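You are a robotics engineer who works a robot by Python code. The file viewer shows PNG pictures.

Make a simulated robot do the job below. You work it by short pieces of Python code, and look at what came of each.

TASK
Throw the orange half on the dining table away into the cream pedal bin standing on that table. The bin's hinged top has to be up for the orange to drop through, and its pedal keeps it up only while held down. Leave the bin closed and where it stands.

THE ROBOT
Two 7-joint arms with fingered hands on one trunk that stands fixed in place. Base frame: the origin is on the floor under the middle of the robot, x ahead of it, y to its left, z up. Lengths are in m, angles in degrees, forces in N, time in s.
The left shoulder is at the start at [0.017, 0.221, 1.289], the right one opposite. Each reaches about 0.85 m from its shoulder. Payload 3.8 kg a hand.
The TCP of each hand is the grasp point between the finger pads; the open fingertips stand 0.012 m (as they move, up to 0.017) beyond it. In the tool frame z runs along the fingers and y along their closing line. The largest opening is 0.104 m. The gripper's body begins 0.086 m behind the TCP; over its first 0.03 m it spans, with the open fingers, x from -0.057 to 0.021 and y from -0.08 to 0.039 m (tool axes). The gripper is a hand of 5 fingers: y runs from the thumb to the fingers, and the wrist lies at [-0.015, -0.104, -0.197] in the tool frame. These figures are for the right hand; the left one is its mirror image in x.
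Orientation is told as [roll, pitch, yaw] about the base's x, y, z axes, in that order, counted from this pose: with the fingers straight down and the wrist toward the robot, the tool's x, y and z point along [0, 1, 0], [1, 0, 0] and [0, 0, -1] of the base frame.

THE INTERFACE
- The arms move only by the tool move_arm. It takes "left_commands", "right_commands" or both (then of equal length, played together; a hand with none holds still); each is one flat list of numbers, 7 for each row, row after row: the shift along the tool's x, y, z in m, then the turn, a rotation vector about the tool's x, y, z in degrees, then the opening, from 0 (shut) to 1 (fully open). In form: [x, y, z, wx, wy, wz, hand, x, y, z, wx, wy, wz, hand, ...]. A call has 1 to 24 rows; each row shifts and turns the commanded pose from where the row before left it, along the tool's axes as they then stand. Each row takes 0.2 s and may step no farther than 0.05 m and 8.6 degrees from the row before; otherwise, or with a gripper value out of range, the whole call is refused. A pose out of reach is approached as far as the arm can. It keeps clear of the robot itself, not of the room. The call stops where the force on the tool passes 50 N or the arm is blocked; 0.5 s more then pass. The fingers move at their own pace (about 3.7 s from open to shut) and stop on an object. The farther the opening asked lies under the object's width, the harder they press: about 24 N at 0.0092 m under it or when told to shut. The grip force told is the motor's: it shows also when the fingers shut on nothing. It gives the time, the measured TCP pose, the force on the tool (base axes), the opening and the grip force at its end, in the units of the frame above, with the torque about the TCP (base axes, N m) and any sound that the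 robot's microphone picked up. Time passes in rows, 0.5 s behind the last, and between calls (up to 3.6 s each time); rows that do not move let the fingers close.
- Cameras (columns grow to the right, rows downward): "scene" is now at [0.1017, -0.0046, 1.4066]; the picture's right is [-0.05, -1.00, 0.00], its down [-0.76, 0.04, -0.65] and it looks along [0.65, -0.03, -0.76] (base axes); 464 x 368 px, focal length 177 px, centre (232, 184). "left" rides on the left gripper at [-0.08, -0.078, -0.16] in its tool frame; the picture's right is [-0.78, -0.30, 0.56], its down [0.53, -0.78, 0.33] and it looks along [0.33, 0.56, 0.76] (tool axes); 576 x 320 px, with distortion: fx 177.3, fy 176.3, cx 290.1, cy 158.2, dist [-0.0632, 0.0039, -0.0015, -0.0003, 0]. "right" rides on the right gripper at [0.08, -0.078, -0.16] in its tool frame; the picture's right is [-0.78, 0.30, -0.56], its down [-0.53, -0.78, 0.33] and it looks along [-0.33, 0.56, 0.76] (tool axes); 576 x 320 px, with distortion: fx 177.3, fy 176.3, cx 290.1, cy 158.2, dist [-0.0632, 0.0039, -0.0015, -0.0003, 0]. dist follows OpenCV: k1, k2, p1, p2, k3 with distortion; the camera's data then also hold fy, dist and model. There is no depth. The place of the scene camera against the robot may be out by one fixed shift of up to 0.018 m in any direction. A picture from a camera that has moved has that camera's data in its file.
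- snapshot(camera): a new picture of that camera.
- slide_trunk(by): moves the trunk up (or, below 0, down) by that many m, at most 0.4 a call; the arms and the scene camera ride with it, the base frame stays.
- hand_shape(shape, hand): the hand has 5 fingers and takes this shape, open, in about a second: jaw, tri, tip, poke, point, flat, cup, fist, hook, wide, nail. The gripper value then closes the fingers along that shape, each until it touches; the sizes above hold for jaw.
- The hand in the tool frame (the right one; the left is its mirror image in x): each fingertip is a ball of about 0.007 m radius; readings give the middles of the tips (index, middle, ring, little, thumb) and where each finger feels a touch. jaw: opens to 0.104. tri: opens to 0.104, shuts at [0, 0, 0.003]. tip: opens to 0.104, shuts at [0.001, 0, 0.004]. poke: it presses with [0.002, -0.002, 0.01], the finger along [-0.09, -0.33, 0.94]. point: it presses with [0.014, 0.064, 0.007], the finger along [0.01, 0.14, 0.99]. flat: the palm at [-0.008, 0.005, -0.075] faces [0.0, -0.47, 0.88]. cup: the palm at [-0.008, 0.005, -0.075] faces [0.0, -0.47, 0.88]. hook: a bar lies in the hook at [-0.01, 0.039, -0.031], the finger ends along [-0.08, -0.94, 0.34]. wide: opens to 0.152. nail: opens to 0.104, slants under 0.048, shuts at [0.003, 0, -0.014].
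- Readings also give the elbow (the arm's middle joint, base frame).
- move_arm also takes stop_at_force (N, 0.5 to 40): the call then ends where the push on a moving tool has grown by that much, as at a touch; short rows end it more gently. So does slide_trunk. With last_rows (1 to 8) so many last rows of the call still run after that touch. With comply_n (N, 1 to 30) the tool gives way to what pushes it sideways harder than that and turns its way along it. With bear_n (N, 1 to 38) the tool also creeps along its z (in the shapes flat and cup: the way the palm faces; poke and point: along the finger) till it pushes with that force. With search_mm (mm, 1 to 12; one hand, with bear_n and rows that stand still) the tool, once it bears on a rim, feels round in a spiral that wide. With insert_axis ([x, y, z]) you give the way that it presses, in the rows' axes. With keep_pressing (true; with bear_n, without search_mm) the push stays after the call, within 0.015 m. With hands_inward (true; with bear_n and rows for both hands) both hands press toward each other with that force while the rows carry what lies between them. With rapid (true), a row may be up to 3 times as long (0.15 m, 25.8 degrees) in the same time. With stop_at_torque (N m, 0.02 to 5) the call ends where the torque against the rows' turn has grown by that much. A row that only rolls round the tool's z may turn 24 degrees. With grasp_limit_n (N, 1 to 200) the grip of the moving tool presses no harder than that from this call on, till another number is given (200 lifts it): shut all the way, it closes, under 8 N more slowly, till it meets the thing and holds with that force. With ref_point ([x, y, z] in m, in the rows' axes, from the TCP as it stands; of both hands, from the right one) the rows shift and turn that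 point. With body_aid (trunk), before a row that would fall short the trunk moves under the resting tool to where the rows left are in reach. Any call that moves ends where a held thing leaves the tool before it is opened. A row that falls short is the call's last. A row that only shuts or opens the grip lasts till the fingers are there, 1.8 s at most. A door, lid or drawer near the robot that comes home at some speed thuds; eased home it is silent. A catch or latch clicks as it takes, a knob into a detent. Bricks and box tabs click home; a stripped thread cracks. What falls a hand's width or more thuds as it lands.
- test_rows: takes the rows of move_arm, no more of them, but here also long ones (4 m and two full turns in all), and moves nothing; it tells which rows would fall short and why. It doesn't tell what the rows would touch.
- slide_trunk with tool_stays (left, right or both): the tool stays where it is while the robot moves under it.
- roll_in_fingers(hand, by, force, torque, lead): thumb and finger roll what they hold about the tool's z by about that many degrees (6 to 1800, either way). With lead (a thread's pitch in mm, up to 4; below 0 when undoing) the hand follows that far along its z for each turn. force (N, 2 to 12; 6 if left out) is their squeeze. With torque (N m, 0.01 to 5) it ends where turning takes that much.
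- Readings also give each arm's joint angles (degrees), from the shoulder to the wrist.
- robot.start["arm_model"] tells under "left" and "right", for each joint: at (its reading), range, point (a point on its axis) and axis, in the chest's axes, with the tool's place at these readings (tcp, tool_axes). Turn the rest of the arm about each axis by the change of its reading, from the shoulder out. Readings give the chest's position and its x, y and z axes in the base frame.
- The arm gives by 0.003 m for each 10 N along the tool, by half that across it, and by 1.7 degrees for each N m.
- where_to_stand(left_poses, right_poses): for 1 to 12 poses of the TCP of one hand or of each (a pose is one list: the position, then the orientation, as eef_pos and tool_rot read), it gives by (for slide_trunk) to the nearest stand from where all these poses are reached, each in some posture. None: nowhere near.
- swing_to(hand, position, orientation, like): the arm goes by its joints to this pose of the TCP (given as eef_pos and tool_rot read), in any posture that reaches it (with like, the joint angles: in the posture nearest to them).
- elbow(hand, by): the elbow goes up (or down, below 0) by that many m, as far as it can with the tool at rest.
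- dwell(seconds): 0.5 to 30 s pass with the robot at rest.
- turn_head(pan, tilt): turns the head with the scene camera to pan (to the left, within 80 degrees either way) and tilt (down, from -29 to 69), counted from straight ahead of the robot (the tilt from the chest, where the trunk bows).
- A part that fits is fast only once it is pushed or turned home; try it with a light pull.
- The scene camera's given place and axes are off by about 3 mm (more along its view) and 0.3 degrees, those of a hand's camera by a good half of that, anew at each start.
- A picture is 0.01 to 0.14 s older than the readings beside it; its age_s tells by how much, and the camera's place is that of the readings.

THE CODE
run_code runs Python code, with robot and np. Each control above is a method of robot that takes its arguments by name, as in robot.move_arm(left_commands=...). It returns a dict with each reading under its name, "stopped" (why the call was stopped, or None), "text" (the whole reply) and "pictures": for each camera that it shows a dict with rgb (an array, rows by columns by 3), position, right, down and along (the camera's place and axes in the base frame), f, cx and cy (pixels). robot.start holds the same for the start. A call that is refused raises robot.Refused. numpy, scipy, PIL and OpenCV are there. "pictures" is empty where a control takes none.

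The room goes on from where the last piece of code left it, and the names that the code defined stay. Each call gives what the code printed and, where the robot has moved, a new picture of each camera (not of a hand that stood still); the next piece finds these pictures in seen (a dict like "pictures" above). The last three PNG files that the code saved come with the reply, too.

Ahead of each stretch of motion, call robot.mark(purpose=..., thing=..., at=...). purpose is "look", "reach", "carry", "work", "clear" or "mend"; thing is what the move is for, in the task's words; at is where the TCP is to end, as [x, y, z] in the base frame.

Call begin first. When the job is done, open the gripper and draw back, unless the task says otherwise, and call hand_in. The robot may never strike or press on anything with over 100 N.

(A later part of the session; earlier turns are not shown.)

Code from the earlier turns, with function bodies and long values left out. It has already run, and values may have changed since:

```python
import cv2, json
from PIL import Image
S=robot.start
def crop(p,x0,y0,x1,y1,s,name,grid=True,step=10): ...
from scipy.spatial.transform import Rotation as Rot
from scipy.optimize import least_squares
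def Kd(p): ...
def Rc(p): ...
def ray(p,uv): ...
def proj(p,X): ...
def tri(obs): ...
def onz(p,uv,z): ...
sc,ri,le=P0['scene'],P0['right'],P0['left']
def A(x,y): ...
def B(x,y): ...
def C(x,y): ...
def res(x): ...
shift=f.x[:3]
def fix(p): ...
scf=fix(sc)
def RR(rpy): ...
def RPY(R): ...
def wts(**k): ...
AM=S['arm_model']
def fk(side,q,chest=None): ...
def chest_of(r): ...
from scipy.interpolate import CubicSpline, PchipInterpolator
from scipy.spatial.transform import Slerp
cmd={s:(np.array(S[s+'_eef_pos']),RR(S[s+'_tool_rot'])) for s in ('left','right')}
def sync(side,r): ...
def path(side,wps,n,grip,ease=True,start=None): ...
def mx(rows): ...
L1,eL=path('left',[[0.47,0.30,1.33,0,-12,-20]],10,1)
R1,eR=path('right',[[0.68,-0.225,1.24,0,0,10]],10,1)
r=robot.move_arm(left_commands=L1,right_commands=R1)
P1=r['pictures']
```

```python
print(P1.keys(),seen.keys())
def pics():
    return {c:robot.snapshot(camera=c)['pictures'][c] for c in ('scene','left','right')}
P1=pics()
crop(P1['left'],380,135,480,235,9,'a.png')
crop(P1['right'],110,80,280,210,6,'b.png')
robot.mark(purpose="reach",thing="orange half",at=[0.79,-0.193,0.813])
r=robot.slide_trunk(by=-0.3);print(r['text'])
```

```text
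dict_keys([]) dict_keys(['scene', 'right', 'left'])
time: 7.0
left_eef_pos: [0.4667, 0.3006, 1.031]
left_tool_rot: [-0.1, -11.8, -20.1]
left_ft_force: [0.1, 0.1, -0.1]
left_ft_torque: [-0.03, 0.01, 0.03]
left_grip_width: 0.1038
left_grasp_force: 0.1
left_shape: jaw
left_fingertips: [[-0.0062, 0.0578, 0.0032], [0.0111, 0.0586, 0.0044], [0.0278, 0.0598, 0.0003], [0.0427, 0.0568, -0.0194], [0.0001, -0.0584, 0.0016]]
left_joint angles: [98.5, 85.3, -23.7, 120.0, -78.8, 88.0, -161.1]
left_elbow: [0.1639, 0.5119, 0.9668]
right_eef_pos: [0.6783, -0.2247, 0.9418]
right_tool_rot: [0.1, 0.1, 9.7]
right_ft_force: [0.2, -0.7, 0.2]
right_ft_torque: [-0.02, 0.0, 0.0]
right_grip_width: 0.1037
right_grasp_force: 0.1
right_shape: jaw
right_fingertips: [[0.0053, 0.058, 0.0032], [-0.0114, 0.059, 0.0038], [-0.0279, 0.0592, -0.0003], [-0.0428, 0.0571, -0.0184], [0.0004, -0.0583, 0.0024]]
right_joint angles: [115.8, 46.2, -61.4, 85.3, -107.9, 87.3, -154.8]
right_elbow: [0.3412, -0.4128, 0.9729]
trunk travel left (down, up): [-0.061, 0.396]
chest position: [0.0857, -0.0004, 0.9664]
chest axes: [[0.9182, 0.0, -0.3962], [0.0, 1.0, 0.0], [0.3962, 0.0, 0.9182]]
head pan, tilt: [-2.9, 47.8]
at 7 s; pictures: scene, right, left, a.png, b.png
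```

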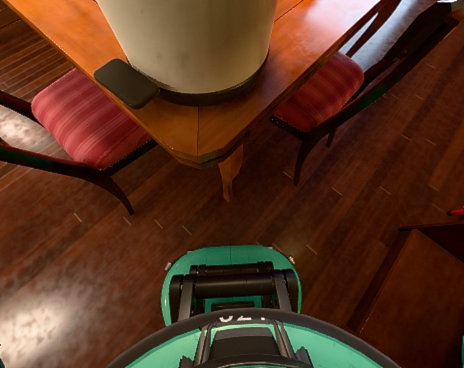

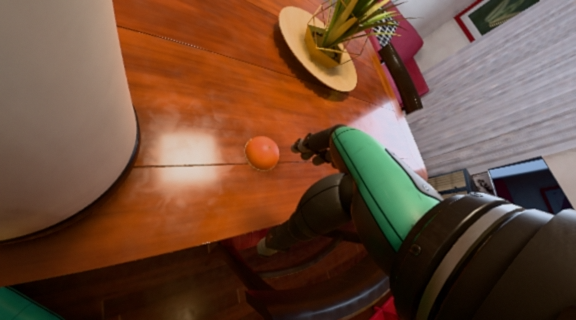

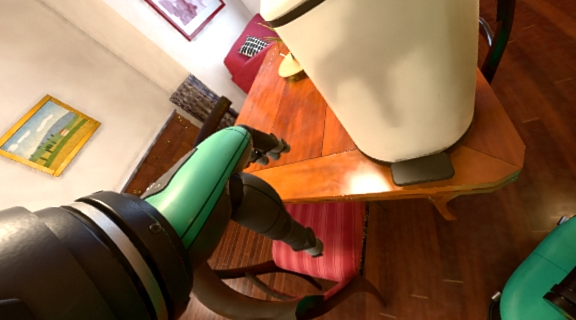

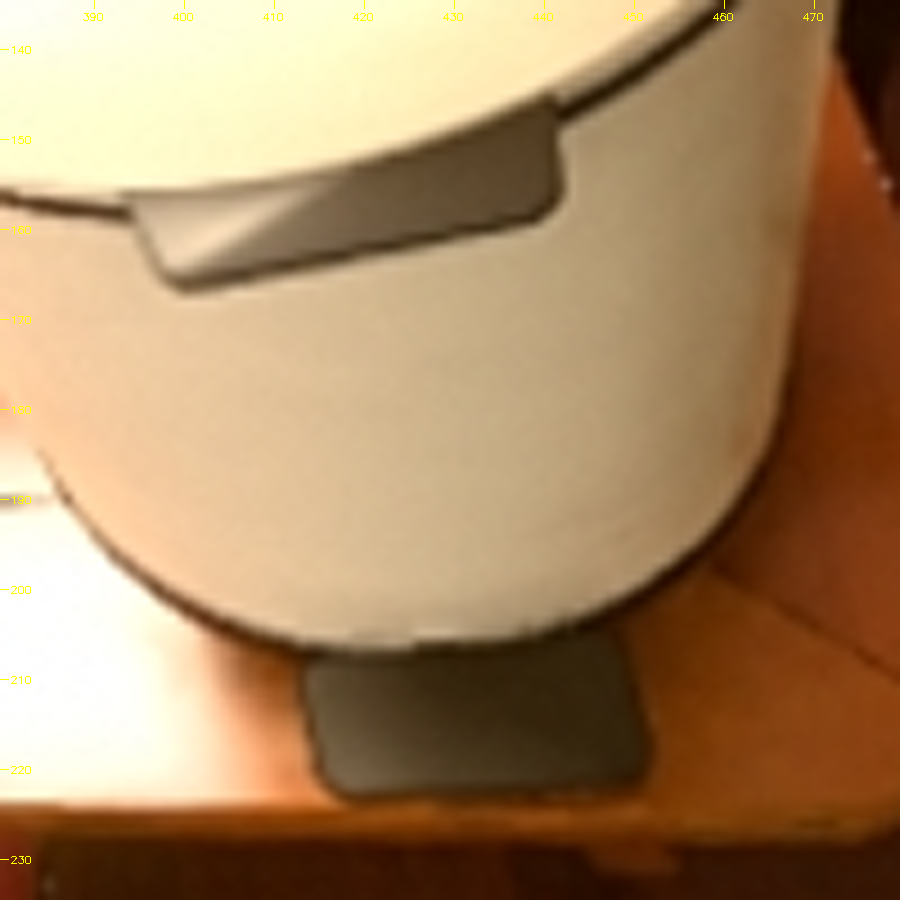

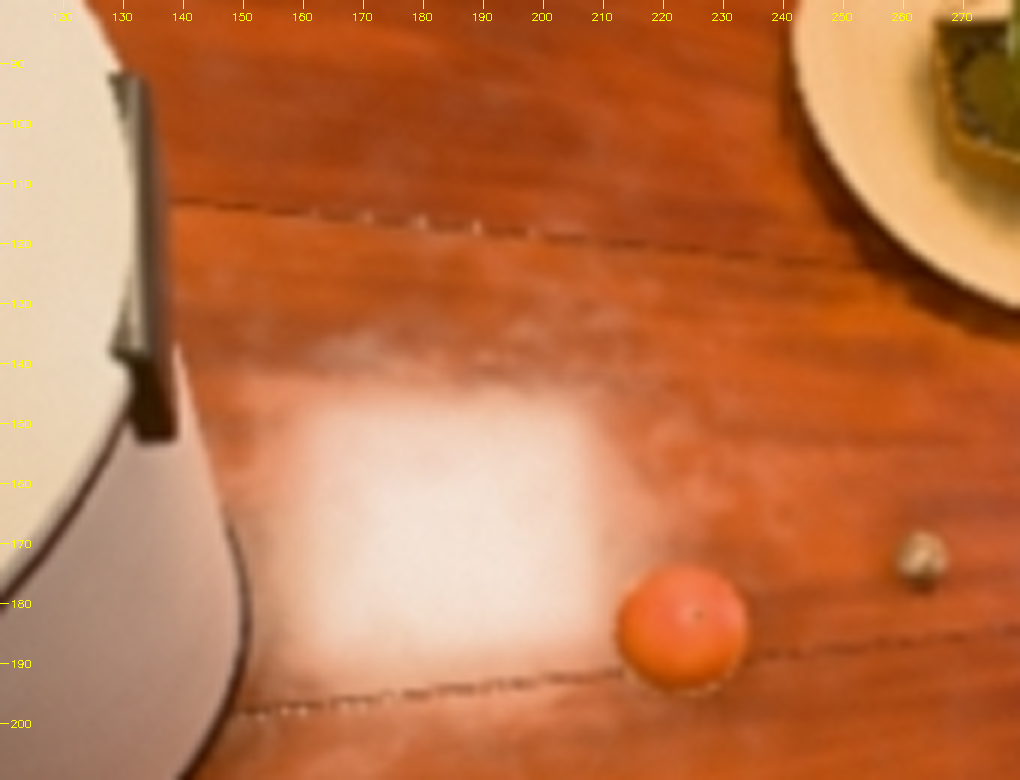

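```python
r2=r;P2=dict(seen)
crop(P2['right'],237,128,287,178,18,'a.png',step=5)
crop(P2['left'],380,135,470,200,11,'b.png',step=5)
crop(P2['scene'],85,45,185,125,10,'c.png',step=5)
print({k:P2[k]['position'] for k in P2})
```

```text
{'scene': array([ 0.2433, -0.0045,  1.0273]), 'right': array([ 0.5905, -0.1593,  1.1023]), 'left': array([0.3375, 0.2634, 1.1741])}
at 7 s; pictures: a.png, b.png, c.png
```

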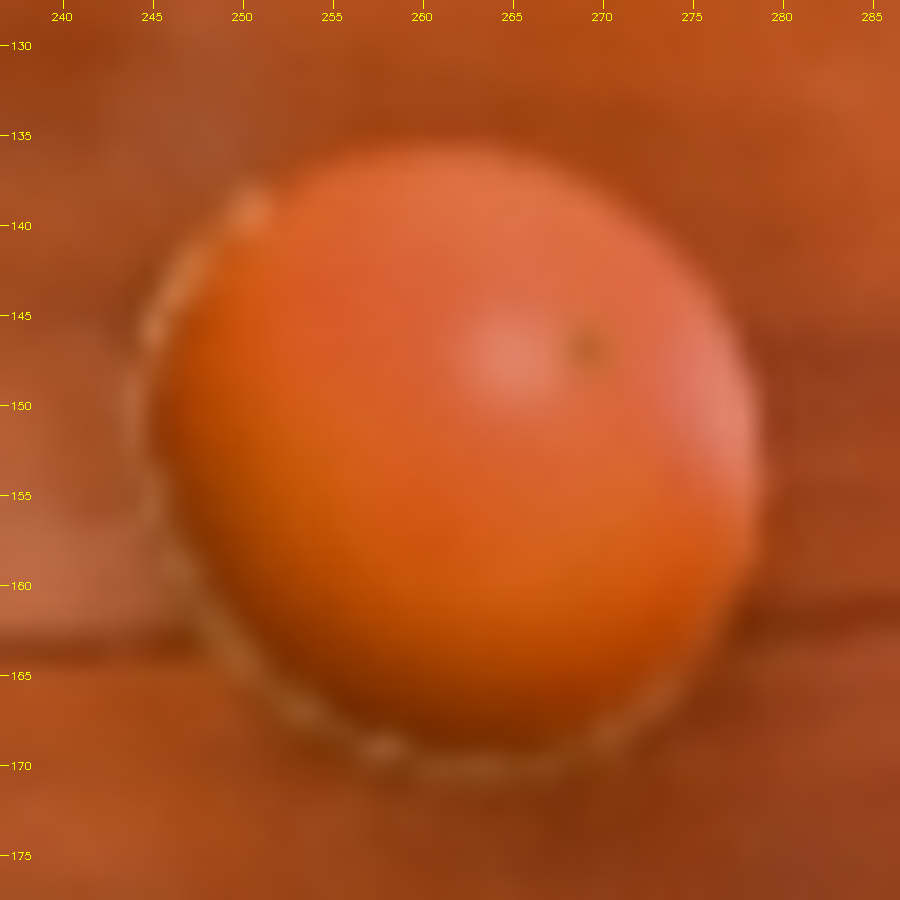

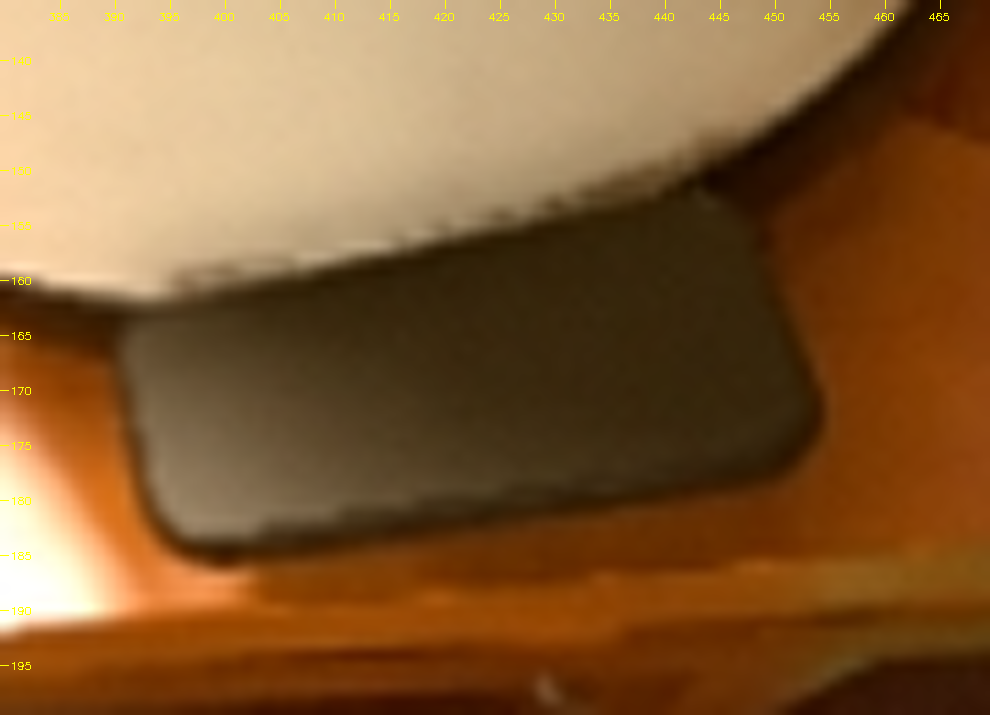

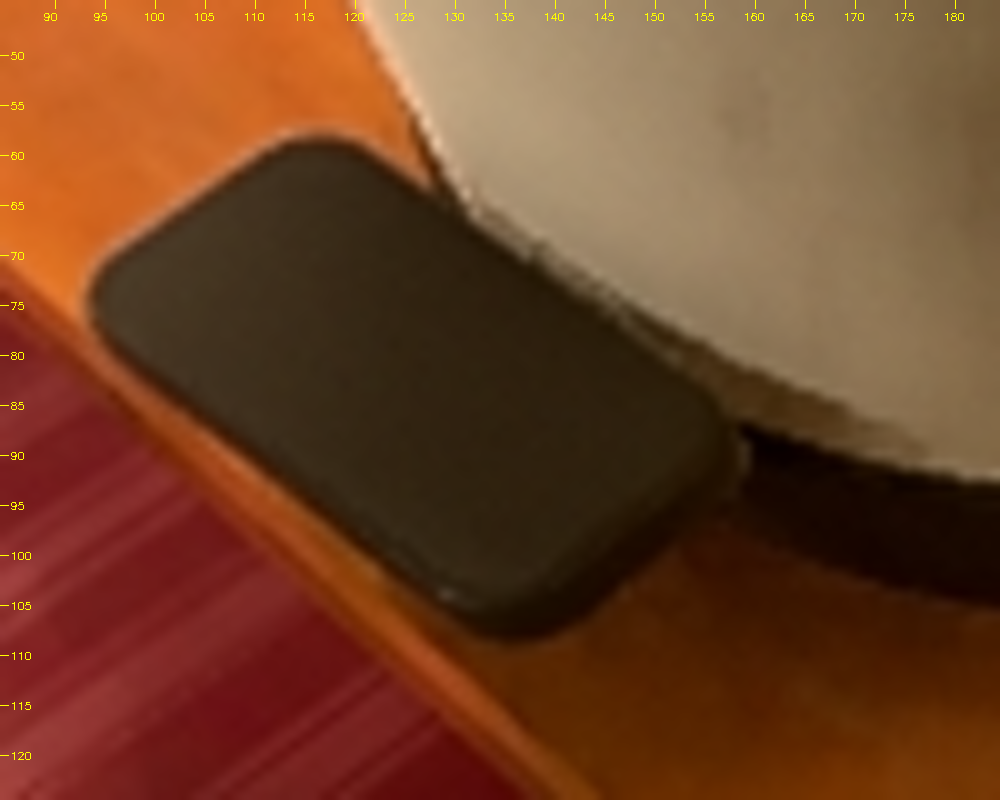

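```python
def px(x0,y0,s): return lambda x,y:(x0+x/s-.5,y0+y/s-.5)
a2=px(237,128,18);b1=px(110,80,6)
print('stem',tri([(P2['right'],a2(587,349)),(P1['right'],b1(698,614))]))
rim=[(P2['right'],a2(*q)) for q in [(252,208),(185,275),(152,330),(137,410),(152,500),(182,575),(235,655),(303,711),(385,748),(475,768),(610,733),(665,690)]]
rim+=[(P1['right'],b1(*q)) for q in [(642,682),(692,692),(715,686),(614,635)]]
rim+=[(scf,q) for q in [(257,156),(257,158),(258,159.7),(260,161),(262,162),(264,162.2),(268.5,162),(271,160)]]
rim+=[(le,C(*q)) for q in [(643,245),(638,275),(546,268)]]
for z in (0.79,0.795,0.8,0.805,0.81):
    pts=np.array([onz(p,q,z) for p,q in rim])
    g=least_squares(lambda x:np.linalg.norm(pts[:12,:2]-x[:2],axis=1)-x[2],[.78,-.19,.04]);print(z,g.x,np.round((np.linalg.norm(pts[:,:2]-g.x[:2],axis=1)-g.x[2])*1000,1))
    c=np.r_[g.x[:2],z]
    print('  silhouette dist',[round(float(np.linalg.norm(np.cross(c-ray(P2['right'],a2(*q))[0],ray(P2['right'],a2(*q))[1]))),4) for q in [(350,155),(450,145),(600,193),(715,300),(762,450),(750,570)]])
    o,v=ray(P2['right'],a2(587,349));t=(c[:2]-o[:2])@v[:2]/(v[:2]@v[:2]);print('  stem',o+t*v)
b2=px(380,135,11);c2=px(85,45,10);a1=px(380,135,9)
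shift_cam=Rc(sc).T@shift
s2=dict(P2['scene']);s2['position']=P2['scene']['position']+Rc(s2)@shift_cam
s2b=fix(P2['scene'])
for n,l2,l1,q in [('outL',(172,528),(332,785),(92,295)),('outR',(800,440),(643,772),(500,598)),('inR',(725,207),(612,637),(722,432)),('inL',(132,322),(312,668),(320,137))]:
    print(n,tri([(P2['left'],b2(*l2)),(P1['left'],a1(*l1))])[0],tri([(P2['left'],b2(*l2)),(P1['left'],a1(*l1)),(s2,c2(*q))]),tri([(P2['left'],b2(*l2)),(P1['left'],a1(*l1)),(s2b,c2(*q))]))
```

```text
stem (array([ 0.7942, -0.1947,  0.8266]), [array([-0.6, -0.8]), array([0.4, 0.4])])
0.79 [ 0.7948 -0.1967  0.0369] [  0.   -0.3   0.2   0.3  -0.2  -0.1   0.3   0.1  -0.3   0.   -0.1   0.2  -0.   -2.8  -2.2   2.1   6.9   2.4  -1.7  -6.9  -8.3 -10.8  -7.   -2.7   2.    3.7
  -1.7]
  silhouette dist [0.0372, 0.0369, 0.0363, 0.0367, 0.0368, 0.0374]
  stem [ 0.7948 -0.1967  0.8253]
0.795 [ 0.7916 -0.1961  0.0363] [ 0.  -0.3  0.2  0.3 -0.2 -0.1  0.3  0.1 -0.3  0.  -0.1  0.2 -1.3 -3.4 -2.2  1.1  6.8  3.2  0.  -4.4 -5.4 -7.9 -5.2 -2.6  1.2  2.9 -0.2]
  silhouette dist [0.0366, 0.0364, 0.0357, 0.0361, 0.0362, 0.0368]
  stem [ 0.7916 -0.1961  0.8297]
0.8 [ 0.7883 -0.1955  0.0357] [ 0.  -0.3  0.2  0.3 -0.1 -0.1  0.3  0.1 -0.3  0.  -0.1  0.2 -2.6 -3.9 -2.2  0.2  6.8  4.2  1.9 -1.8 -2.5 -4.9 -3.2 -2.3  0.4  2.1  1.3]
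  silhouette dist [0.036, 0.0358, 0.0351, 0.0355, 0.0356, 0.0362]
  stem [ 0.7883 -0.1955  0.8342]
0.805 [ 0.785  -0.1949  0.0351] [ 0.  -0.3  0.2  0.3 -0.1 -0.1  0.3  0.1 -0.3  0.  -0.1  0.2 -3.9 -4.4 -2.1 -0.8  6.9  5.4  3.8  0.8  0.4 -2.  -1.2 -1.8 -0.4  1.4  2.8]
  silhouette dist [0.0354, 0.0352, 0.0346, 0.0349, 0.035, 0.0356]
  stem [ 0.785  -0.1949  0.8386]
0.81 [ 0.7818 -0.1943  0.0346] [ 0.  -0.3  0.2  0.3 -0.1 -0.1  0.3  0.1 -0.3  0.  -0.1  0.2 -5.2 -4.8 -1.9 -1.7  7.2  6.7  5.9  3.4  3.4  0.9  1.  -1.1 -1.2  0.6  4.3]
  silhouette dist [0.0348, 0.0346, 0.034, 0.0343, 0.0344, 0.035]
  stem [ 0.7817 -0.1943  0.843 ]
outL [0.4754 0.193  0.8438] (array([0.4763, 0.1924, 0.8422]), [array([ 0.1, -0.2]), array([-0.1, -0.2]), array([-0.4,  0.6])]) (array([0.4764, 0.1925, 0.8399]), [array([0.2, 0.3]), array([-0.1, -0.1]), array([ 0.1, -0.3])])
outR [0.419  0.1312 0.8402] (array([0.4201, 0.1302, 0.8407]), [array([-0.2, -1. ]), array([-0.3, -0.6]), array([-1.3,  2. ])]) (array([0.42  , 0.13  , 0.8384]), [array([-0. , -0.4]), array([-0.2, -0.4]), array([-0.8,  1.1])])
inR [0.4504 0.0993 0.8321] (array([0.4488, 0.1021, 0.8414]), [array([-0.1, -1.1]), array([-0.2,  0.1]), array([-0.4,  1.2])]) (array([0.4488, 0.1018, 0.839 ]), [array([ 0. , -0.5]), array([-0.1,  0.3]), array([0.1, 0.3])])
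inL [0.5036 0.1667 0.8454] (array([0.5053, 0.1654, 0.8429]), [array([ 0.4, -0.4]), array([-0.4, -0.4]), array([-0.7,  1. ])]) (array([0.5055, 0.1654, 0.8406]), [array([0.5, 0. ]), array([-0.3, -0.2]), array([-0.3,  0.1])])
at 7 s; pictures: none, as the robot has not moved
```

```python
sync('left',r2);sync('right',r2)
O=np.array([0.789,-0.1955])
def ik(side,pose,q0,chest,w=0.002):
    Rt=RR(pose[3:]);rg=np.array(AM[side]['range'])
    def f(q):
        _,t,T=fk(side,q,chest);return np.r_[(t-pose[:3])*100,Rot.from_matrix(T.T@Rt).as_rotvec()*30,(q-q0)*w]
    s=least_squares(f,np.clip(q0,rg[:,0]+.1,rg[:,1]-.1),bounds=(rg[:,0],rg[:,1]));return s.x,np.linalg.norm(s.fun[:6]),fk(side,s.x,chest)[0][[3,5]]
for yaw in (5,0,-5,-10,-15):
    T=np.r_[O,0]+RR([0,0,yaw])@[0.004,0,0]
    rows,e=path('right',[[T[0]-.01,T[1]-.003,0.885,0,0,yaw],[T[0],T[1],0.855,0,0,yaw],[T[0],T[1],0.812,0,0,yaw]],10,1)
    print(yaw,robot.test_rows(right_commands=rows)['text'].split('\n')[0])
    print(ik('right',np.array([T[0],T[1],0.815,0,0,yaw]),np.array(r2['right_joint angles']),chest_of(r2)))
```

```text
5 every row is in reach
(array([ 108.5599,   29.4199,  -68.8171,   59.9408, -117.9058,   69.9191, -156.0908]), np.float64(0.0007013285343351089), array([[ 0.3902, -0.3409,  0.9393],
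       [ 0.6858, -0.2156,  1.0123]]))
0 every row is in reach
(array([ 108.9801,   28.9183,  -69.7977,   60.4641, -120.663 ,   71.3213, -149.8095]), np.float64(0.0006417568523541266), array([[ 0.3914, -0.3384,  0.9407],
       [ 0.6845, -0.2065,  1.0123]]))
-5 every row is in reach
(array([ 109.4223,   28.1751,  -70.6989,   60.5707, -123.2185,   73.0013, -143.8663]), np.float64(0.0006187937827993315), array([[ 0.393 , -0.3347,  0.9423],
       [ 0.6839, -0.1974,  1.0123]]))
-10 every row is in reach
(array([ 109.8915,   27.2068,  -71.5493,   60.2618, -125.5314,   74.8898, -138.2613]), np.float64(0.0006260150556334576), array([[ 0.3949, -0.33  ,  0.9439],
       [ 0.6842, -0.1882,  1.0123]]))
-15 every row is in reach
(array([ 110.3927,   26.0262,  -72.3721,   59.5339, -127.5768,   76.9203, -132.986 ]), np.float64(0.0006565647442036147), array([[ 0.3972, -0.3243,  0.9458],
       [ 0.6852, -0.1791,  1.0123]]))
at 7 s; pictures: scene
```

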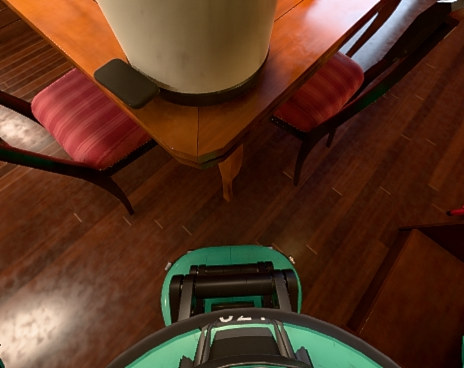

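```python
yaw=5
T=np.r_[O,0]+RR([0,0,yaw])@[0.004,0,0]
def show(r,side):
    print('stopped',r['stopped'],'t',r['time'])
    for l in r['text'].split('\n'):
        o='left' if side=='right' else 'right'
        if not l.startswith((o,'chest axes','head','time')):print(l)
rows,e=path('right',[[T[0]-.015,T[1]-.004,0.885,0,0,yaw],[T[0],T[1],0.853,0,0,yaw]],7,1)
robot.mark(purpose="reach",thing="orange half",at=[float(T[0]),float(T[1]),0.815])
r=robot.move_arm(right_commands=rows);cmd['right']=e;show(r,'right')
```

```text
stopped None t 9.0
right_eef_pos: [0.7915, -0.1922, 0.8511]
right_tool_rot: [-0.3, -0.1, 5.5]
right_ft_force: [-0.2, -0.1, -0.3]
right_ft_torque: [-0.01, 0.04, 0.03]
right_grip_width: 0.1037
right_grasp_force: 0.1
right_shape: jaw
right_fingertips: [[0.0053, 0.058, 0.0032], [-0.0114, 0.059, 0.0038], [-0.0279, 0.0592, -0.0003], [-0.0428, 0.0571, -0.0184], [0.0004, -0.0583, 0.0024]]
right_joint angles: [112.4, 27.6, -68.1, 56.6, -116.6, 72.7, -158.6]
right_elbow: [0.3905, -0.3349, 0.9536]
right joints allow a turn about the tool's z of: [60.0, -10.0]
trunk travel left (down, up): [-0.061, 0.396]
chest position: [0.086, -0.0003, 0.9663]
at 9 s; pictures: scene, right
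```

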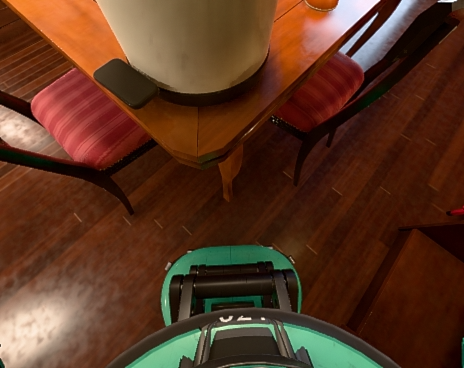

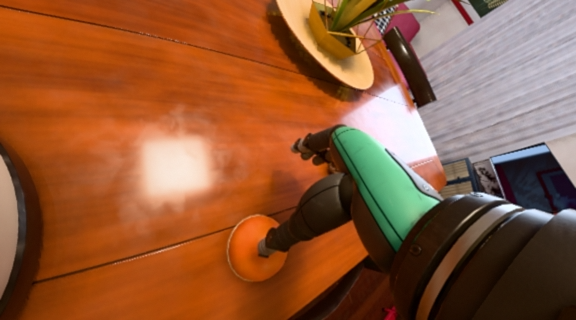

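```python
r3=r;P3=dict(seen)
crop(P3['right'],215,205,300,290,11,'a.png',step=5)
print(proj(P3['right'],np.array(r['right_eef_pos'])+np.array(r['right_fingertips'])@RR(r['right_tool_rot']).T))
```

```text
[[294.9742 148.9642]
 [304.7463 155.5755]
 [316.0581 161.0832]
 [333.7549 163.9873]
 [264.4903 245.4025]]
at 9 s; pictures: a.png
```

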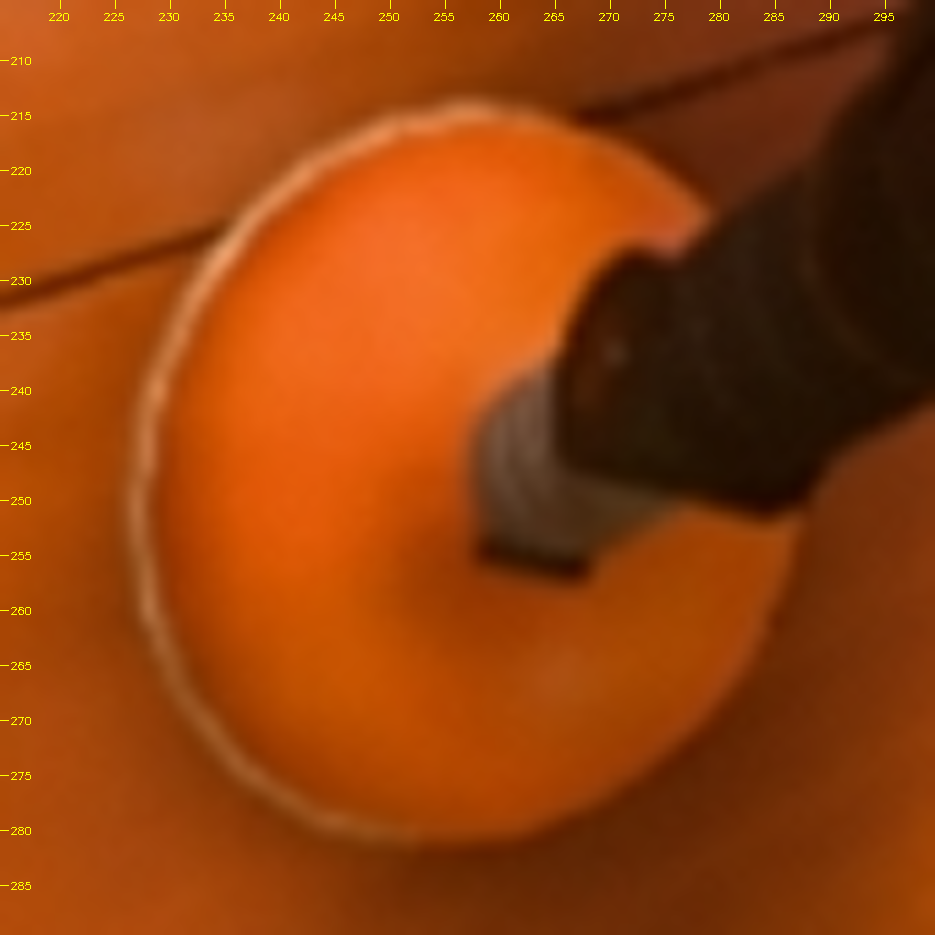

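```python
a3=px(215,205,11)
rim3=[(P3['right'],a3(*q)) for q in [(540,120),(470,112),(400,127),(320,165),(260,214),(217,263),(180,335),(157,395),(138,500),(148,605),(185,700),(245,772),(330,820),(400,838)]]
allr=rim[:12]+rim3
g=least_squares(lambda x:[np.linalg.norm(onz(p,q,x[2])[:2]-x[:2])-x[3] for p,q in allr],[.79,-.195,.8,.036]);print(g.x,np.round(g.fun*1000,1))
Og=g.x
print([round(float(np.linalg.norm(np.cross(g.x[:3]-ray(P3['right'],a3(*q))[0],ray(P3['right'],a3(*q))[1]))),4) for q in [(560,820),(700,725),(770,620),(800,525),(700,205)]])
```

```text
[ 0.7276 -0.1816  0.8912  0.0257] [-3.3 -4.  -3.7 -3.5 -3.4 -2.9 -1.8 -1.1 -0.5  0.6  1.7  2.3 -3.8 -1.7 -0.1  1.6  2.7  3.5  3.8  4.1  4.2  3.8  2.9  1.5 -0.6 -2.2]
[0.0197, 0.0156, 0.0132, 0.0121, 0.0165]
at 9 s; pictures: none, as the robot has not moved
```

```python
def circ(ob,z):
    pts=np.array([onz(p,q,z) for p,q in ob])
    g=least_squares(lambda x:np.linalg.norm(pts[:,:2]-x[:2],axis=1)-x[2],list(pts[:,:2].mean(0))+[.04]);return g.x,np.abs(g.fun).max()
for z in (0.78,0.79,0.8,0.81,0.82):print(z,circ(rim[:12],z),circ(rim3,z))
print({k:v for k,v in P3['right'].items() if k!='rgb'})
print(proj(P3['right'],[0.789,-0.1955,0.8]))
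s3=fix(P3['scene'])
print(proj(s3,[0.789,-0.1955,0.8]),onz(s3,(322,10),0.8))
crop(P3['scene'],280,0,380,50,9,'a.png');crop(P2['scene'],280,0,380,50,9,'b.png')
crop(P3['right'],0,0,576,320,2,'c.png',step=40)
```

```text
0.78 (array([ 0.8014, -0.1979,  0.0381]), np.float64(0.00036008785176962904)) (array([ 0.7402, -0.2224,  0.0395]), np.float64(0.00030628530644030705))
0.79 (array([ 0.7948, -0.1967,  0.0369]), np.float64(0.00034891540830174483)) (array([ 0.7387, -0.2179,  0.0378]), np.float64(0.0002930032032565297))
0.8 (array([ 0.7883, -0.1955,  0.0357]), np.float64(0.00033774296488173206)) (array([ 0.7373, -0.2135,  0.036 ]), np.float64(0.0002797211001713401))
0.81 (array([ 0.7818, -0.1943,  0.0346]), np.float64(0.00032657052153202415)) (array([ 0.7358, -0.209 ,  0.0343]), np.float64(0.00026643899702058493))
0.82 (array([ 0.7752, -0.1931,  0.0334]), np.float64(0.0003153980780819521)) (array([ 0.7343, -0.2046,  0.0326]), np.float64(0.0002531568939111925))
{'position': array([ 0.7064, -0.1197,  1.0106]), 'right': array([ 0.3648, -0.7418,  0.5627]), 'down': array([-0.7231, -0.6064, -0.3306]), 'along': array([ 0.5865, -0.2863, -0.7576]), 'f': 177.3, 'cx': 290.1, 'cy': 158.2, 'fy': 176.3, 'dist': array([-0.0632,  0.0039, -0.0015, -0.0003,  0.    ]), 'model': 'radial', 'age_s': 0.079}
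[[265.4234 200.8147]]
[[309.1021 -15.4934]] [ 0.6969 -0.2057  0.8   ]
at 9 s; pictures: a.png, b.png, c.png
```

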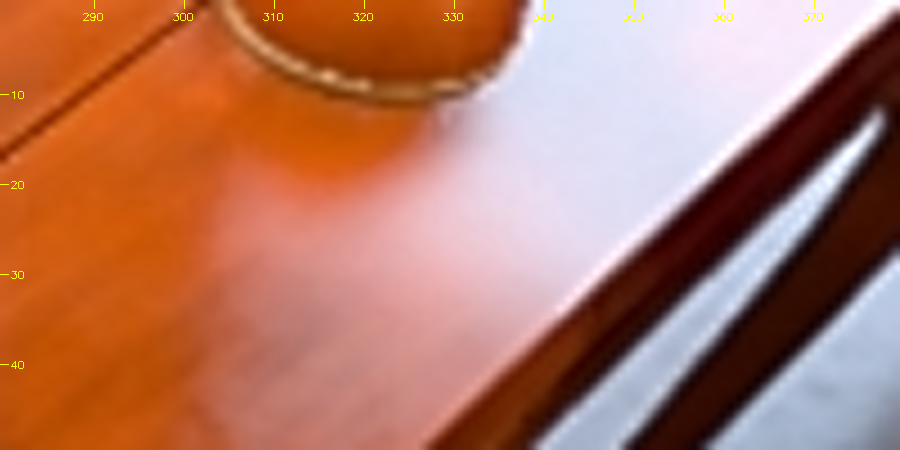

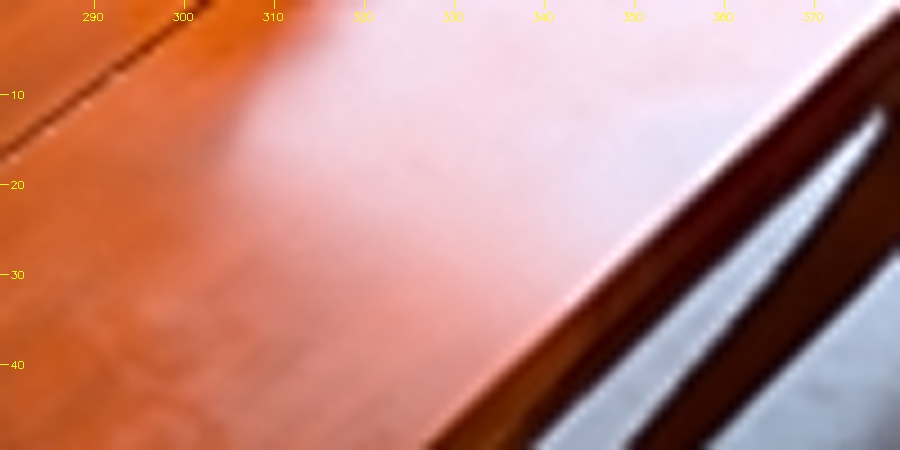

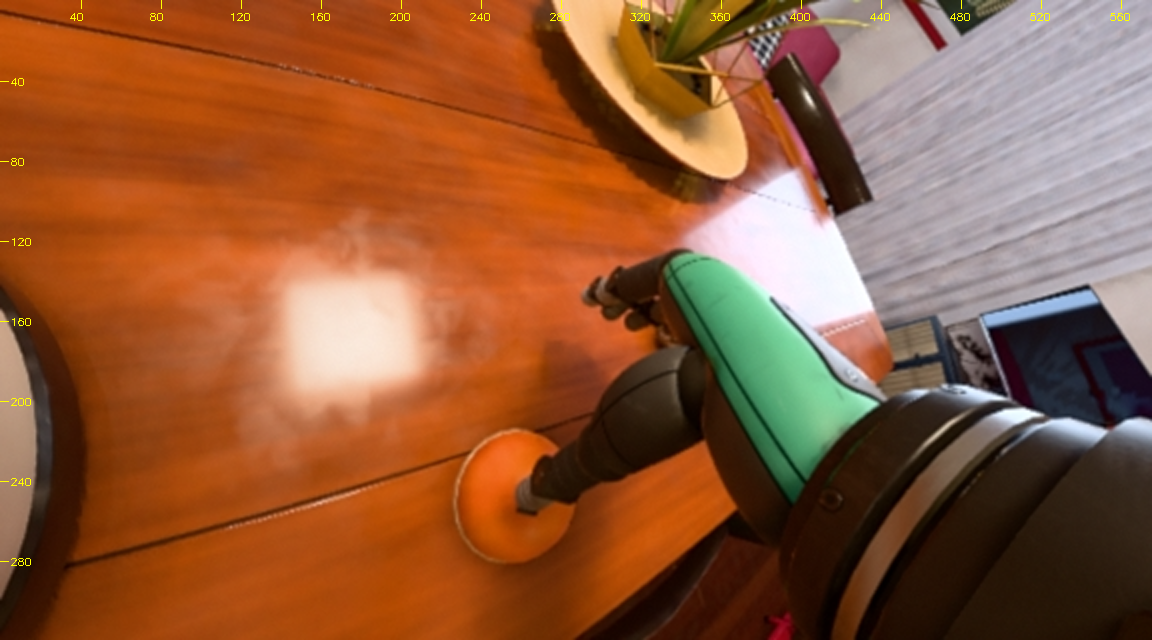

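```python
Q=pics()
crop(Q['right'],215,205,300,290,11,'a.png',step=5)
a4=px(280,0,9)
for z in (0.79,0.795,0.8,0.805,0.81):
    L=np.array([onz(P3['right'],q,z) for q in [a3(5,302),a3(220,236),a3(600,113),a3(870,22),(49.5,277.5),(124.5,259.5)]])[:,:2]
    c=L.mean(0);n=np.linalg.svd(L-c)[2][1]
    oth=np.array([onz(s3,a4(5,155),z),onz(s3,a4(205,4),z),onz(P2['right'],a2(10,646),z),onz(P2['right'],a2(890,613),z),onz(P1['right'],b1(300,710),z),onz(P1['right'],b1(900,642),z),onz(le,C(660,80),z)])[:,:2]
    print(z,np.round((L-c)@n*1000,1),np.round((oth-c)@n*1000,1))
    o3=circ(rim3,z)[0]
    print('   scene rim',[round(float(np.linalg.norm(onz(s3,a4(*q),z)[:2]-o3[:2])-o3[2])*1000,1) for q in [(228,8),(272,55),(330,78),(400,92),(460,88),(505,62)]])
```

```text
0.79 [-0.1 -0.2 -0.   0.4  0.8 -0.8] [ 6.8  6.5  1.7  2.4  1.5  3.3 -1.4]
   scene rim [-0.6, -9.7, -16.4, -16.6, -11.8, -5.6]
0.795 [-0.1 -0.2 -0.   0.4  0.8 -0.8] [ 1.7  1.4 -0.2  0.5  0.4  2.2 -2.2]
   scene rim [-0.1, -3.6, -6.9, -6.6, -4.8, -3.4]
0.8 [-0.1 -0.2 -0.   0.4  0.7 -0.8] [-3.3 -3.6 -2.  -1.4 -0.7  1.1 -3.1]
   scene rim [3.1, 4.2, 3.0, 3.6, 3.7, 1.4]
0.805 [-0.1 -0.2 -0.   0.4  0.7 -0.7] [-8.4 -8.7 -3.9 -3.3 -1.8 -0.1 -4. ]
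   scene rim [8.5, 12.9, 13.1, 13.8, 12.8, 8.2]
0.81 [-0.1 -0.2 -0.   0.3  0.7 -0.7] [-13.5 -13.8  -5.8  -5.2  -3.   -1.2  -4.8]
   scene rim [15.6, 22.2, 23.3, 24.1, 22.4, 16.2]
at 9 s; pictures: a.png
```

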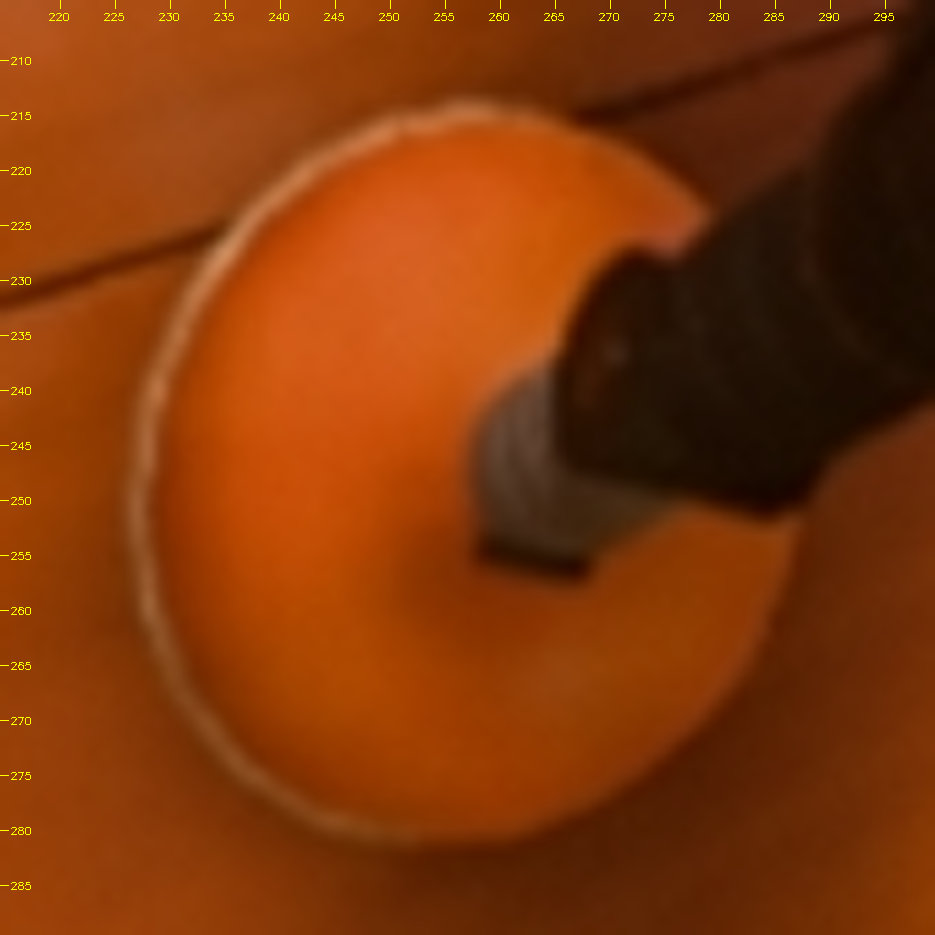

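```python
O=np.array([0.7377,-0.2147])
T=np.r_[O,0]+RR([0,0,yaw])@[0.004,0,0]
rows,e=path('right',[[T[0]+.025,T[1]+.008,0.856,0,0,yaw],[T[0]+.002,T[1],0.848,0,0,yaw],[T[0],T[1],0.826,0,0,yaw]],7,1)
print(robot.test_rows(right_commands=rows)['text'])
robot.mark(purpose="reach",thing="orange half",at=[float(T[0]),float(T[1]),0.812])
r=robot.move_arm(right_commands=rows);cmd['right']=e;show(r,'right')
```

```text
every row is in reach
right fingertips at the last pose, as now bent (base frame): [[0.796, -0.199, 0.822], [0.799, -0.216, 0.821], [0.8, -0.233, 0.825], [0.8, -0.248, 0.844], [0.68, -0.216, 0.822]]
stopped None t 10.8
right_eef_pos: [0.7402, -0.211, 0.8262]
right_tool_rot: [-0.3, -0.2, 5.5]
right_ft_force: [0.4, -0.1, 0.3]
right_ft_torque: [0.01, 0.0, 0.02]
right_grip_width: 0.1037
right_grasp_force: 0.0
right_shape: jaw
right_fingertips: [[0.0053, 0.058, 0.0032], [-0.0114, 0.059, 0.0038], [-0.0279, 0.0592, -0.0003], [-0.0428, 0.0571, -0.0184], [0.0004, -0.0583, 0.0024]]
right_joint angles: [107.2, 40.6, -68.0, 77.6, -117.1, 73.9, -150.6]
right_elbow: [0.3617, -0.3895, 0.9347]
right joints allow a turn about the tool's z of: [90.0, -10.0]
trunk travel left (down, up): [-0.061, 0.396]
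chest position: [0.0861, -0.0004, 0.9663]
at 11 s; pictures: scene, right
```

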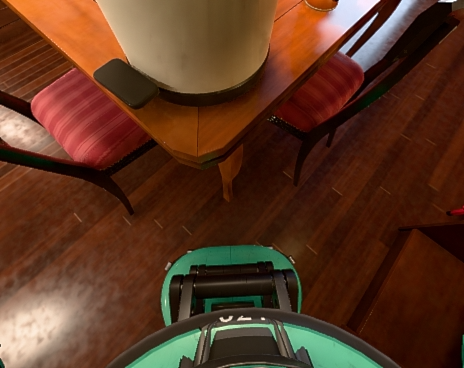

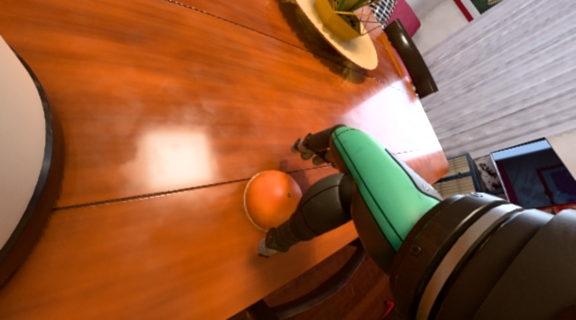

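```python
r4=r;P4=dict(seen)
def overlay(p,X,x0,y0,x1,y1,s,name):
    crop(p,x0,y0,x1,y1,s,name);im=np.array(Image.open(name))
    for u,v in proj(p,X): cv2.circle(im,(int((u-x0+.5)*s),int((v-y0+.5)*s)),2,(0,255,255),-1)
    Image.fromarray(im).save(name)
th=np.linspace(0,2*np.pi,40)
def ring(c,rad): return np.c_[c[0]+rad*np.cos(th),c[1]+rad*np.sin(th),np.full(40,c[2])]
overlay(P4['right'],ring([O[0],O[1],0.797],0.0364),220,125,350,270,7,'a.png')
```

```text
at 11 s; pictures: a.png
```

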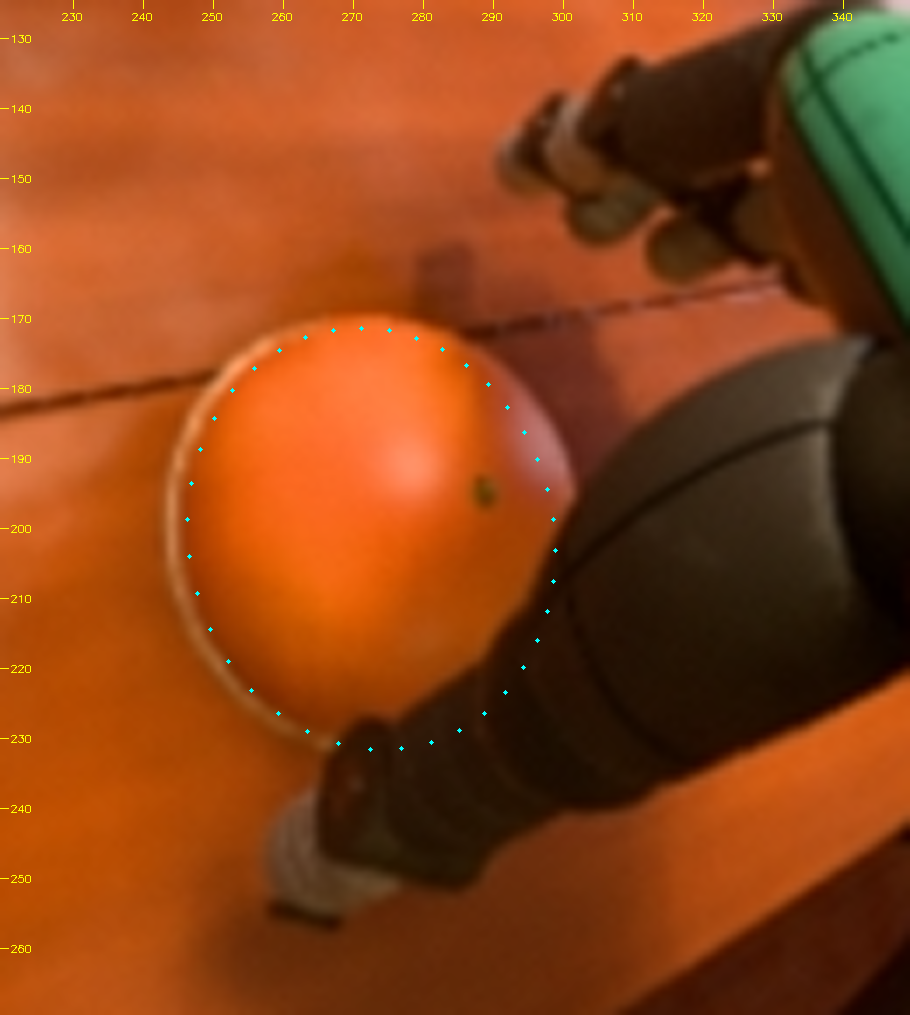

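```python
robot.mark(purpose="reach",thing="orange half",at=[0.738,-0.209,0.811])
r=robot.move_arm(right_commands=[0.0006,-0.0004,0.005,0,0,0,0.85]*3,stop_at_force=4);show(r,'right')
if r['right_eef_pos'][2]<0.818:
    r=robot.move_arm(right_commands=[0,0,0,0,0,0,0.0]*2,grasp_limit_n=10);show(r,'right')
```

```text
stopped None t 12.0
right_eef_pos: [0.738, -0.2089, 0.8106]
right_tool_rot: [-0.3, -0.1, 5.5]
right_ft_force: [-0.1, 0.0, 0.5]
right_ft_torque: [0.0, -0.01, -0.05]
right_grip_width: 0.0874
right_grasp_force: 0.2
right_shape: jaw
right_fingertips: [[0.0054, 0.0517, 0.0044], [-0.0116, 0.0507, 0.004], [-0.0272, 0.0529, -0.0001], [-0.0421, 0.0498, -0.016], [0.0, -0.052, 0.0035]]
right_joint angles: [105.6, 41.3, -68.5, 79.0, -117.8, 72.6, -149.6]
right_elbow: [0.3597, -0.3943, 0.9276]
right joints allow a turn about the tool's z of: [90.0, -10.0]
trunk travel left (down, up): [-0.061, 0.396]
chest position: [0.086, -0.0004, 0.9663]
stopped None t 13.7
right_eef_pos: [0.7383, -0.2099, 0.8091]
right_tool_rot: [-0.3, -0.1, 5.5]
right_ft_force: [-0.7, 0.4, 1.9]
right_mean force: [-0.18, -0.16, 0.23]
right_ft_torque: [-0.02, 0.03, -0.02]
right_grip_width: 0.0584
right_grasp_force: 5.2
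right_shape: jaw
right_fingertips: [[0.0064, 0.0361, 0.004], [-0.0108, 0.0371, 0.004], [-0.0268, 0.0306, 0.0006], [-0.0431, 0.0422, -0.0121], [-0.0007, -0.0372, 0.003]]
right_touch: [[0.0047, 0.0311, 0.0069], [-0.0114, 0.0317, 0.0071], -, -, [-0.0002, -0.0322, 0.0061]]
right_joint angles: [105.6, 41.3, -68.5, 79.0, -117.8, 72.6, -149.6]
right_elbow: [0.358, -0.3942, 0.9276]
right joints allow a turn about the tool's z of: [90.0, -10.0]
trunk travel left (down, up): [-0.061, 0.396]
chest position: [0.0859, -0.0004, 0.9663]
at 14 s; pictures: scene, right
```

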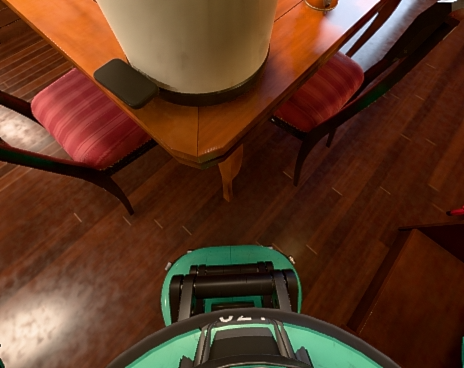

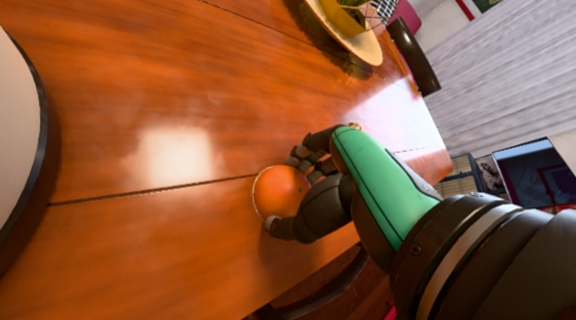

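```python
r5=r;P5=dict(seen)
tips=np.array(r['right_eef_pos'])+np.array(r['right_fingertips'])@RR(r['right_tool_rot']).T
print(tips)
overlay(P5['right'],np.r_[ring([0.738,-0.2125,0.797],0.0364),tips],235,135,345,250,8,'a.png')
overlay(fix(P5['scene']),tips,295,0,355,40,15,'b.png')
a5=px(220,125,7)
rim4=[(P4['right'],a5(*q)) for q in [(290,330),(245,354),(208,398),(182,455),(172,520),(181,595),(211,665),(262,720),(320,745)]]
for z in (0.78,0.785,0.79,0.795,0.8):print(z,circ(rim3,z),circ(rim4,z))
```

```text
[[ 0.7736 -0.2001  0.8051]
 [ 0.7763 -0.2171  0.8052]
 [ 0.7713 -0.2336  0.8087]
 [ 0.7844 -0.2487  0.8215]
 [ 0.7013 -0.2142  0.806 ]]
0.78 (array([ 0.7402, -0.2224,  0.0395]), np.float64(0.00030628530644030705)) (array([ 0.7446, -0.2202,  0.0411]), np.float64(0.0004507311980665521))
0.785 (array([ 0.7395, -0.2202,  0.0386]), np.float64(0.0002996442547917935)) (array([ 0.7424, -0.2181,  0.0401]), np.float64(0.00043985447985213366))
0.79 (array([ 0.7387, -0.2179,  0.0378]), np.float64(0.0002930032032565297)) (array([ 0.7403, -0.2161,  0.0391]), np.float64(0.00042897776110651514))
0.795 (array([ 0.738 , -0.2157,  0.0369]), np.float64(0.0002863621517296966)) (array([ 0.7381, -0.2141,  0.0382]), np.float64(0.00041810104270448983))
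0.8 (array([ 0.7373, -0.2135,  0.036 ]), np.float64(0.0002797211001713401)) (array([ 0.736 , -0.212 ,  0.0372]), np.float64(0.0004072243242340748))
at 14 s; pictures: a.png, b.png
```

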